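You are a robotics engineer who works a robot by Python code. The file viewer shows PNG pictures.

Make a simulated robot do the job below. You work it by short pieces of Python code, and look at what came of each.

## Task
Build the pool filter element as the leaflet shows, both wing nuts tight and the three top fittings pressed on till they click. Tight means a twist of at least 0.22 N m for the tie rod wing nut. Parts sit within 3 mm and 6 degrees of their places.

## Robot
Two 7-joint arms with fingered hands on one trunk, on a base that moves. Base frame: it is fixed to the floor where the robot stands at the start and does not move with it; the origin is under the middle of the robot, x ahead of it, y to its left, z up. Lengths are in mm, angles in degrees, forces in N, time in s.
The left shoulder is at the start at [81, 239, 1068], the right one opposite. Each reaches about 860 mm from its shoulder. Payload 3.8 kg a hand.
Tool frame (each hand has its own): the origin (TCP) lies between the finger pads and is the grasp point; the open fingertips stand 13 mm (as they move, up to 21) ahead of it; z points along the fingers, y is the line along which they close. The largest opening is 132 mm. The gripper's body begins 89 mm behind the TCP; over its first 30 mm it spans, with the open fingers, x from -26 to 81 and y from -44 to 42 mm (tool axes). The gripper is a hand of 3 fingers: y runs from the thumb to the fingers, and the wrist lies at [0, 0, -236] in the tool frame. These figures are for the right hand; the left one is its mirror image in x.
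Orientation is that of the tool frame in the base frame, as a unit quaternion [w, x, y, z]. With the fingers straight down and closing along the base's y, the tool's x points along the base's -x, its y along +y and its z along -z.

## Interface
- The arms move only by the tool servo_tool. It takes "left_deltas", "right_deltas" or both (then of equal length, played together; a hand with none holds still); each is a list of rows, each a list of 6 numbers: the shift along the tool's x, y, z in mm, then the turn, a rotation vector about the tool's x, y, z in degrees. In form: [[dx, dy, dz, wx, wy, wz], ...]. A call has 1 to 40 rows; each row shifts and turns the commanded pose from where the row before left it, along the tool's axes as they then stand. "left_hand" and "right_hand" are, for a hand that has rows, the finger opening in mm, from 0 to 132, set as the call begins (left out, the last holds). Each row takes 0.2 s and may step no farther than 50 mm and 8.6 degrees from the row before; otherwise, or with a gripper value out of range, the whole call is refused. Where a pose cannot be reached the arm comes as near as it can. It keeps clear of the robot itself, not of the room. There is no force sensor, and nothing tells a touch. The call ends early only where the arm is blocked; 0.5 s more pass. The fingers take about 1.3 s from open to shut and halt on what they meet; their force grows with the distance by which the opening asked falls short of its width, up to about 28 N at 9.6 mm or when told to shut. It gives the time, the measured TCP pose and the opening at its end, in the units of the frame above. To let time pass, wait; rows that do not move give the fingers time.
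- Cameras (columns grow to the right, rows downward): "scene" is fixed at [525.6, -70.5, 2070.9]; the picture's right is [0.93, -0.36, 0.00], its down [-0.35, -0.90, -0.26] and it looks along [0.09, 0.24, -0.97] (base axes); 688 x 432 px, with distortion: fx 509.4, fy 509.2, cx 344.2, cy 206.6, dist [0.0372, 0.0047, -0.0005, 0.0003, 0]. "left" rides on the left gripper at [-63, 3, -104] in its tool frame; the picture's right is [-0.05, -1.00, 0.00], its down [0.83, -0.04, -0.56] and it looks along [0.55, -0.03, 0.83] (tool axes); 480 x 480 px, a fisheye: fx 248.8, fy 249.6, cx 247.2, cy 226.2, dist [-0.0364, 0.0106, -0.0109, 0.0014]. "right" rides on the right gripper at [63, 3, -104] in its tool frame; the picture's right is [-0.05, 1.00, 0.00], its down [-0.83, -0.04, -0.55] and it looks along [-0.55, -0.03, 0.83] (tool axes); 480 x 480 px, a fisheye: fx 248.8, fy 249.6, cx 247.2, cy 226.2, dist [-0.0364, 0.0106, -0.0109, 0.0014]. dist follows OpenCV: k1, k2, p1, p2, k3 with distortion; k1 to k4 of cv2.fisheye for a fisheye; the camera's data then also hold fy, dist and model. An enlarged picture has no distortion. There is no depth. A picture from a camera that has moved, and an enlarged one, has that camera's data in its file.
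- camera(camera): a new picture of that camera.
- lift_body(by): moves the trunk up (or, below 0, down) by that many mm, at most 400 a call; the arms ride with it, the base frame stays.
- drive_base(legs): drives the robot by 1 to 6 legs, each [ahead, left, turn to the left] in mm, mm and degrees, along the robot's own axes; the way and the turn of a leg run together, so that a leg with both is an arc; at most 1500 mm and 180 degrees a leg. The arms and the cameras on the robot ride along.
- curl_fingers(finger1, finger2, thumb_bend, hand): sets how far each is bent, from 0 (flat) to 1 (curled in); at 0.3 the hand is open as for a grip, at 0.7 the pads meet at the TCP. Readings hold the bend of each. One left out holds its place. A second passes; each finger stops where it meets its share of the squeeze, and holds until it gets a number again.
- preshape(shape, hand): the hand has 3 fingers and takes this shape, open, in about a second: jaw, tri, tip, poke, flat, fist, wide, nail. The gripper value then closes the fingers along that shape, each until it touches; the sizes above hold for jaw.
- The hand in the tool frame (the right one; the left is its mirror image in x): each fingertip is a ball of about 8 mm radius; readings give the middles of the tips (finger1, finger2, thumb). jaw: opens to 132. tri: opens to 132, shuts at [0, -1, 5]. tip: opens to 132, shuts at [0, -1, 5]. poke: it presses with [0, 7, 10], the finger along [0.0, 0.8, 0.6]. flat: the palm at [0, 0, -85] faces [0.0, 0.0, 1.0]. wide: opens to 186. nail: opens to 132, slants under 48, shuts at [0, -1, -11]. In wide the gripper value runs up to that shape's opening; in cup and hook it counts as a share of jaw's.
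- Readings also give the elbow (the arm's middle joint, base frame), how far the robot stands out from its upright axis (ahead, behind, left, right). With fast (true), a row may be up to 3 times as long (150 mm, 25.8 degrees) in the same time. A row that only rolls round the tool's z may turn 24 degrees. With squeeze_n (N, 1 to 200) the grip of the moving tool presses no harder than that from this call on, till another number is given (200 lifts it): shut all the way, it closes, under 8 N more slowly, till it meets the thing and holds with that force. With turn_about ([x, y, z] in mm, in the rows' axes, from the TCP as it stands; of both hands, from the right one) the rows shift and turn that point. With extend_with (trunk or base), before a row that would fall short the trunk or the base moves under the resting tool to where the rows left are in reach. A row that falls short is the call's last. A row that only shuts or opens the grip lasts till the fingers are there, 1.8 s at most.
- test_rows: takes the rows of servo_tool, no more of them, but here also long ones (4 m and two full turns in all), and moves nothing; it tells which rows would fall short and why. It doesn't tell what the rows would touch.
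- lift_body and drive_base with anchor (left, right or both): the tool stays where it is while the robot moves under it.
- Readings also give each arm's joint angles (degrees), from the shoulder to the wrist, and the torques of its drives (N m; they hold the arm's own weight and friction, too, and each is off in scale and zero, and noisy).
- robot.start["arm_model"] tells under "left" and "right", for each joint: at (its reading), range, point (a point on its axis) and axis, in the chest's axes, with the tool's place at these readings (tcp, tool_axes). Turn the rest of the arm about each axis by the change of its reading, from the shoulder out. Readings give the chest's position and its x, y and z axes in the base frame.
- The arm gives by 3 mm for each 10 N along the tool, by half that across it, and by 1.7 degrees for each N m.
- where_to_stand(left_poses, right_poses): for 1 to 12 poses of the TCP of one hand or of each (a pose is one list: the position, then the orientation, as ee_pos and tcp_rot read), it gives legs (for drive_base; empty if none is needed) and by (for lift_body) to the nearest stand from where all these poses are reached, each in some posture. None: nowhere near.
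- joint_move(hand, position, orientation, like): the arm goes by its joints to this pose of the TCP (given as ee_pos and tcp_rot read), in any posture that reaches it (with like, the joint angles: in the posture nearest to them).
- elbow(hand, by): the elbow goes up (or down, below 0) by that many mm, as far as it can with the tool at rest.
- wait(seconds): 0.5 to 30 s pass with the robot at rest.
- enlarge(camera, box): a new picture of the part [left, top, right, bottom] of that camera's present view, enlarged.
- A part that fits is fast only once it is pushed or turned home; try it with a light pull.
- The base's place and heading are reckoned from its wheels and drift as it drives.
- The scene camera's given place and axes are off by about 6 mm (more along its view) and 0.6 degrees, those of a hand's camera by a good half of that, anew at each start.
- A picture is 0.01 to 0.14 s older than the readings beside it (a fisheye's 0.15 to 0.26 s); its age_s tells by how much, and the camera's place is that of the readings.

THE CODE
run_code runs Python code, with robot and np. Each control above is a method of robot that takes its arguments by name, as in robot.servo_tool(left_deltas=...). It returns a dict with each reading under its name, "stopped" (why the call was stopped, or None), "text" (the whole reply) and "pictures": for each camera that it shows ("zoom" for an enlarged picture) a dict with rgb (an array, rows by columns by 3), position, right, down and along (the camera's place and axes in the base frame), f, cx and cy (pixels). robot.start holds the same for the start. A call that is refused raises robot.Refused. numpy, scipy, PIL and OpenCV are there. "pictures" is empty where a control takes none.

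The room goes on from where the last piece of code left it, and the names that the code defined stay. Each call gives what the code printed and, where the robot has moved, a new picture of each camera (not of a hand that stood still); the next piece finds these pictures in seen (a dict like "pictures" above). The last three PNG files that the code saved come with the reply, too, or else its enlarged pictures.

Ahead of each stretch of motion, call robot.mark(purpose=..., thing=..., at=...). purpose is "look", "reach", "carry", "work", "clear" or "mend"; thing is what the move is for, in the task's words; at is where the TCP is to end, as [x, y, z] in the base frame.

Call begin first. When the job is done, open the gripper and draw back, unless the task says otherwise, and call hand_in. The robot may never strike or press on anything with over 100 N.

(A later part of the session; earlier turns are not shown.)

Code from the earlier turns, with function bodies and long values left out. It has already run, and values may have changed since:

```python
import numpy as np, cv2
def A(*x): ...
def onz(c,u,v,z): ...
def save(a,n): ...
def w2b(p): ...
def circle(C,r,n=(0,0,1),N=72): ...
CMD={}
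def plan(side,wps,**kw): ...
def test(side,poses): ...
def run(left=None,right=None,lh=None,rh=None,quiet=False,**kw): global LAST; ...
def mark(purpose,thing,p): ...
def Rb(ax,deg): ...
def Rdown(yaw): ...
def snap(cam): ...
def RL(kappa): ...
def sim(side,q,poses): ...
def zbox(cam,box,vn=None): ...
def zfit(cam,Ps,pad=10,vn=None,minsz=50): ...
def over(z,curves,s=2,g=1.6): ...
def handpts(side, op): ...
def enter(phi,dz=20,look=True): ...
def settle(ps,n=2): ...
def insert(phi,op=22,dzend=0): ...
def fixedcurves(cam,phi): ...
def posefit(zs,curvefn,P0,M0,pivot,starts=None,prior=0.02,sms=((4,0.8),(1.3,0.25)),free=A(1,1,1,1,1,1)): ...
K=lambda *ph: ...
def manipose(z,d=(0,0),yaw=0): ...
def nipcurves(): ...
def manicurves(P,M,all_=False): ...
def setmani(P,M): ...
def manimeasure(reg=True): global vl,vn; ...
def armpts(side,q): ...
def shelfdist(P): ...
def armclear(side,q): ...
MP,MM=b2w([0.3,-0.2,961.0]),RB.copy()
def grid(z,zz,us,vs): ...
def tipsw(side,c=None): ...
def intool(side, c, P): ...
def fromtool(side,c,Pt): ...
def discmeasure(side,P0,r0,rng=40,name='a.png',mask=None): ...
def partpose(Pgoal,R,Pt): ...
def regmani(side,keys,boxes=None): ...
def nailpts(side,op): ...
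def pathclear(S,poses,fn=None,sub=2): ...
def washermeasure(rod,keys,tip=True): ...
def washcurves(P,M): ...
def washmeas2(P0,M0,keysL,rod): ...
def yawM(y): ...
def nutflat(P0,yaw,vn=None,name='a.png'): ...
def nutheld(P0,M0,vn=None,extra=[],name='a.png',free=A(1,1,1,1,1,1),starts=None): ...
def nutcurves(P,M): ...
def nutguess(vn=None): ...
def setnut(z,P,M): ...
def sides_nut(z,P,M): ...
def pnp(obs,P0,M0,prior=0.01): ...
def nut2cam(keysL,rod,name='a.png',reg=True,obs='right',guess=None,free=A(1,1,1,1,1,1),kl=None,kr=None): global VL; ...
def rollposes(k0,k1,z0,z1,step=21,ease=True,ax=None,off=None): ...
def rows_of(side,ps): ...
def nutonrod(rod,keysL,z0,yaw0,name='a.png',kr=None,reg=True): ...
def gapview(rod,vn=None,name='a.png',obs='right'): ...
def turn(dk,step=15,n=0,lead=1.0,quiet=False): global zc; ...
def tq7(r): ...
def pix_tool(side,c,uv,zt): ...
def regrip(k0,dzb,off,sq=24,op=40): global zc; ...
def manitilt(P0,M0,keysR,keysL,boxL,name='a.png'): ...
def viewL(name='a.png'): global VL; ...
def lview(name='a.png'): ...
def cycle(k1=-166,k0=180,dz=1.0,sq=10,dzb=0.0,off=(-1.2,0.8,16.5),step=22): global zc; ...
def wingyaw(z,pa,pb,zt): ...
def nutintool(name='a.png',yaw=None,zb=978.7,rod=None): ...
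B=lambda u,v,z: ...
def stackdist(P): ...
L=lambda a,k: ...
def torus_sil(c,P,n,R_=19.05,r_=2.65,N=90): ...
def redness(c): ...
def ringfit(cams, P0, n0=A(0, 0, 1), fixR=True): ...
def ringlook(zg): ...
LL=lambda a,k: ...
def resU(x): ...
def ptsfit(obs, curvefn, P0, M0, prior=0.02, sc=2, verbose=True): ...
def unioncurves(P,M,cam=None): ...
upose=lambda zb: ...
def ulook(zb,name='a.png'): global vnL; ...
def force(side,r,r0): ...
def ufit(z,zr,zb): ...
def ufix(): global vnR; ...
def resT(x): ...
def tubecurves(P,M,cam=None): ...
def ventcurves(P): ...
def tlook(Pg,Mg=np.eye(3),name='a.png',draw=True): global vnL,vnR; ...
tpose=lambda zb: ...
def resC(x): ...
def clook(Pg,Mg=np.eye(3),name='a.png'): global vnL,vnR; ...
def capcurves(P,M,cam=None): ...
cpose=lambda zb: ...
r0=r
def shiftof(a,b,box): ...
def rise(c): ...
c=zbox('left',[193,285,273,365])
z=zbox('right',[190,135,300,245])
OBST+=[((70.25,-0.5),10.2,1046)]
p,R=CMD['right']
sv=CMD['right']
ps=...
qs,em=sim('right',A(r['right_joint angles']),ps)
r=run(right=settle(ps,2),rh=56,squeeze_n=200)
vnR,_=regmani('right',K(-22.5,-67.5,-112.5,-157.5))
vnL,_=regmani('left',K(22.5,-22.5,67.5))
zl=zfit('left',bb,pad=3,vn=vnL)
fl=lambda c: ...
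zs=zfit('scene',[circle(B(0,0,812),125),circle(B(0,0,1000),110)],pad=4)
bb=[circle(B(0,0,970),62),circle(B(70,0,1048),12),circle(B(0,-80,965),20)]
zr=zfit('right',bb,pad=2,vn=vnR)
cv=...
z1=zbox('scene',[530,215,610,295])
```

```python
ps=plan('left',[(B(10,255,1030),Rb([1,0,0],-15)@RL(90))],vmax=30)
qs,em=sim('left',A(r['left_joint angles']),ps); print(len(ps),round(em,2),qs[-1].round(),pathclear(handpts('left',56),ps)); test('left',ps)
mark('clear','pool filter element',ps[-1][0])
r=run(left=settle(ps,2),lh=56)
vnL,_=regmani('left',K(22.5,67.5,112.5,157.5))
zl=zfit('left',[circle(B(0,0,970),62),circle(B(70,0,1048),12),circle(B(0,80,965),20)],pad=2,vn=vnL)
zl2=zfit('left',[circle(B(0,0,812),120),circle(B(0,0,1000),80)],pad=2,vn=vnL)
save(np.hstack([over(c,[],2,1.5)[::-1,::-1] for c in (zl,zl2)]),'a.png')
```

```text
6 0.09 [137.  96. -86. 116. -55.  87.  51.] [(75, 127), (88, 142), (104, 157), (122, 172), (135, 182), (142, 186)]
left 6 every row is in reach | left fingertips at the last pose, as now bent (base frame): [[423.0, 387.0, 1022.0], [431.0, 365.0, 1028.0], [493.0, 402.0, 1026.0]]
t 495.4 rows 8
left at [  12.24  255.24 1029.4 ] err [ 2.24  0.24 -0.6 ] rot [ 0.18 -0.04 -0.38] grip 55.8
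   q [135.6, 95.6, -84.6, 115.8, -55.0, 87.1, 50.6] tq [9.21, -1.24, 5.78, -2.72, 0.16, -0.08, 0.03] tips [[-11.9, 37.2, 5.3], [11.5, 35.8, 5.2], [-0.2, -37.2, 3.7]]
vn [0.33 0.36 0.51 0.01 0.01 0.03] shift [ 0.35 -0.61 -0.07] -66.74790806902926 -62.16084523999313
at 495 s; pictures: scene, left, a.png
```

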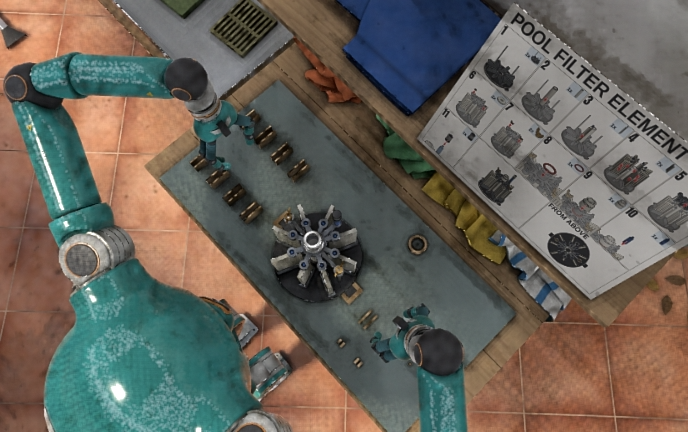

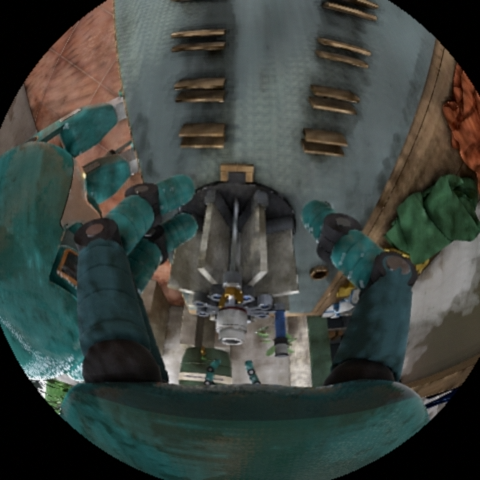

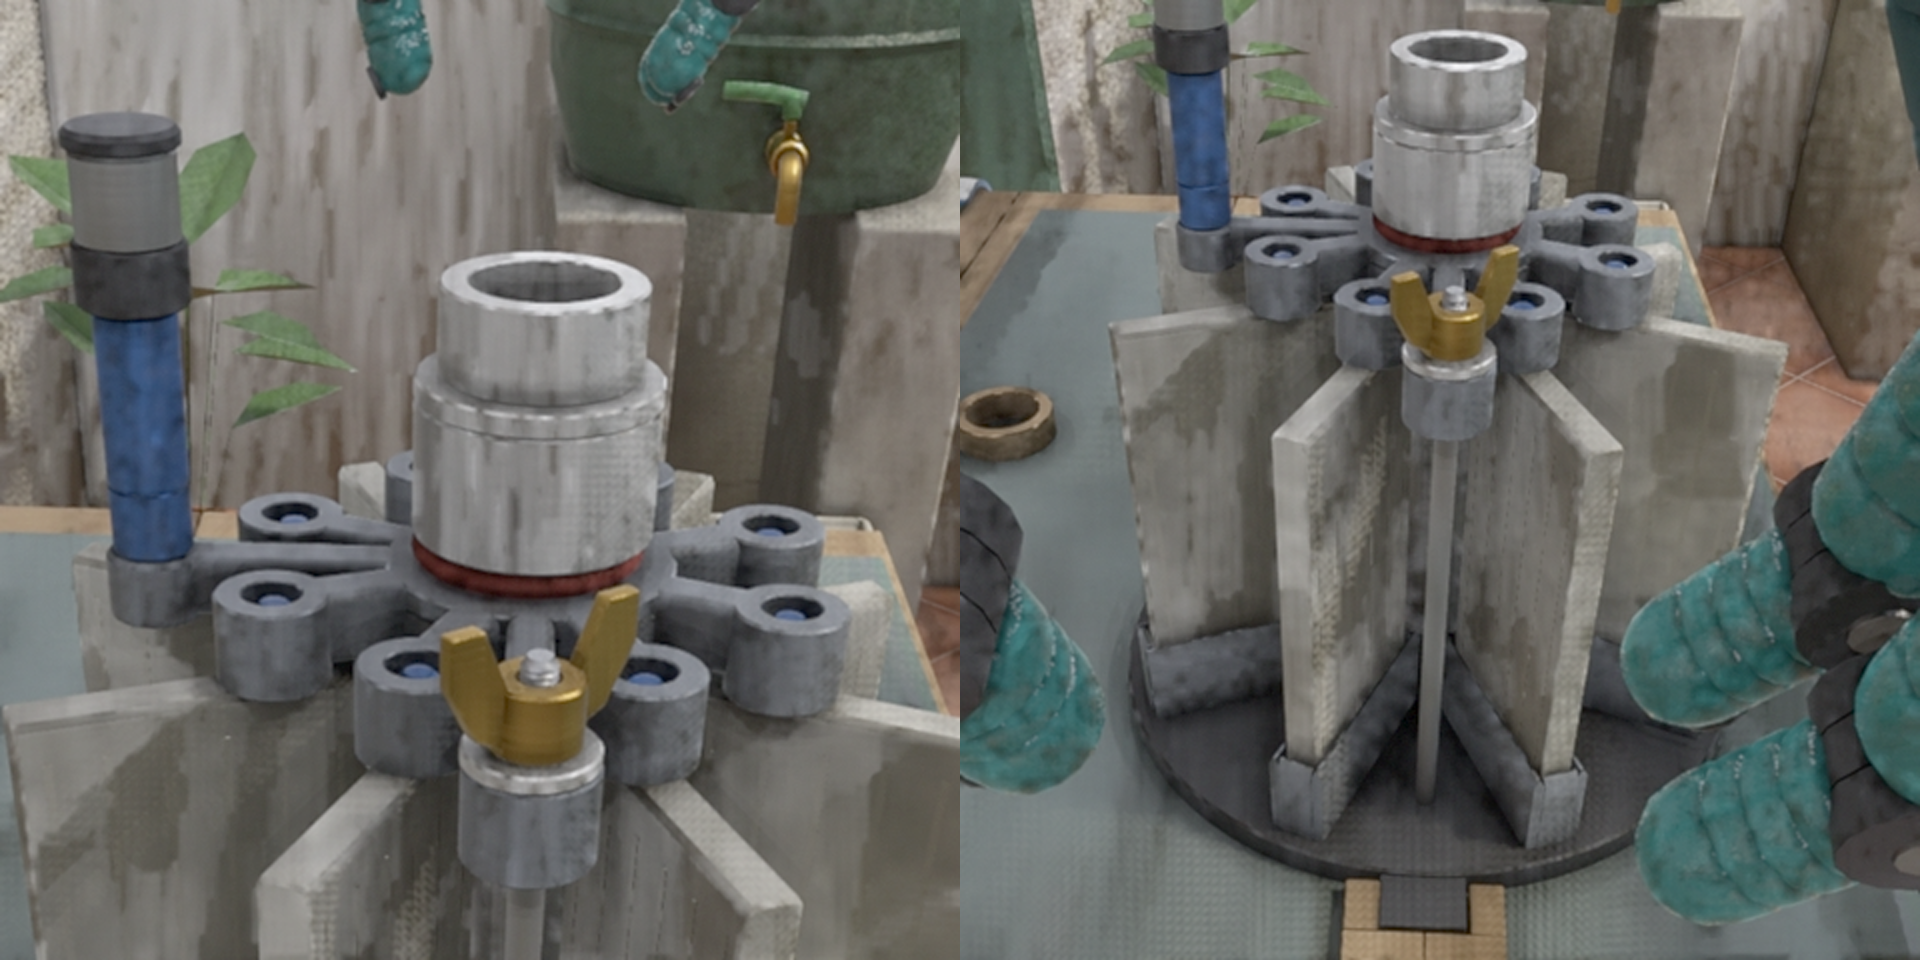

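Request:
hand_in()

```text
Handed in.
```

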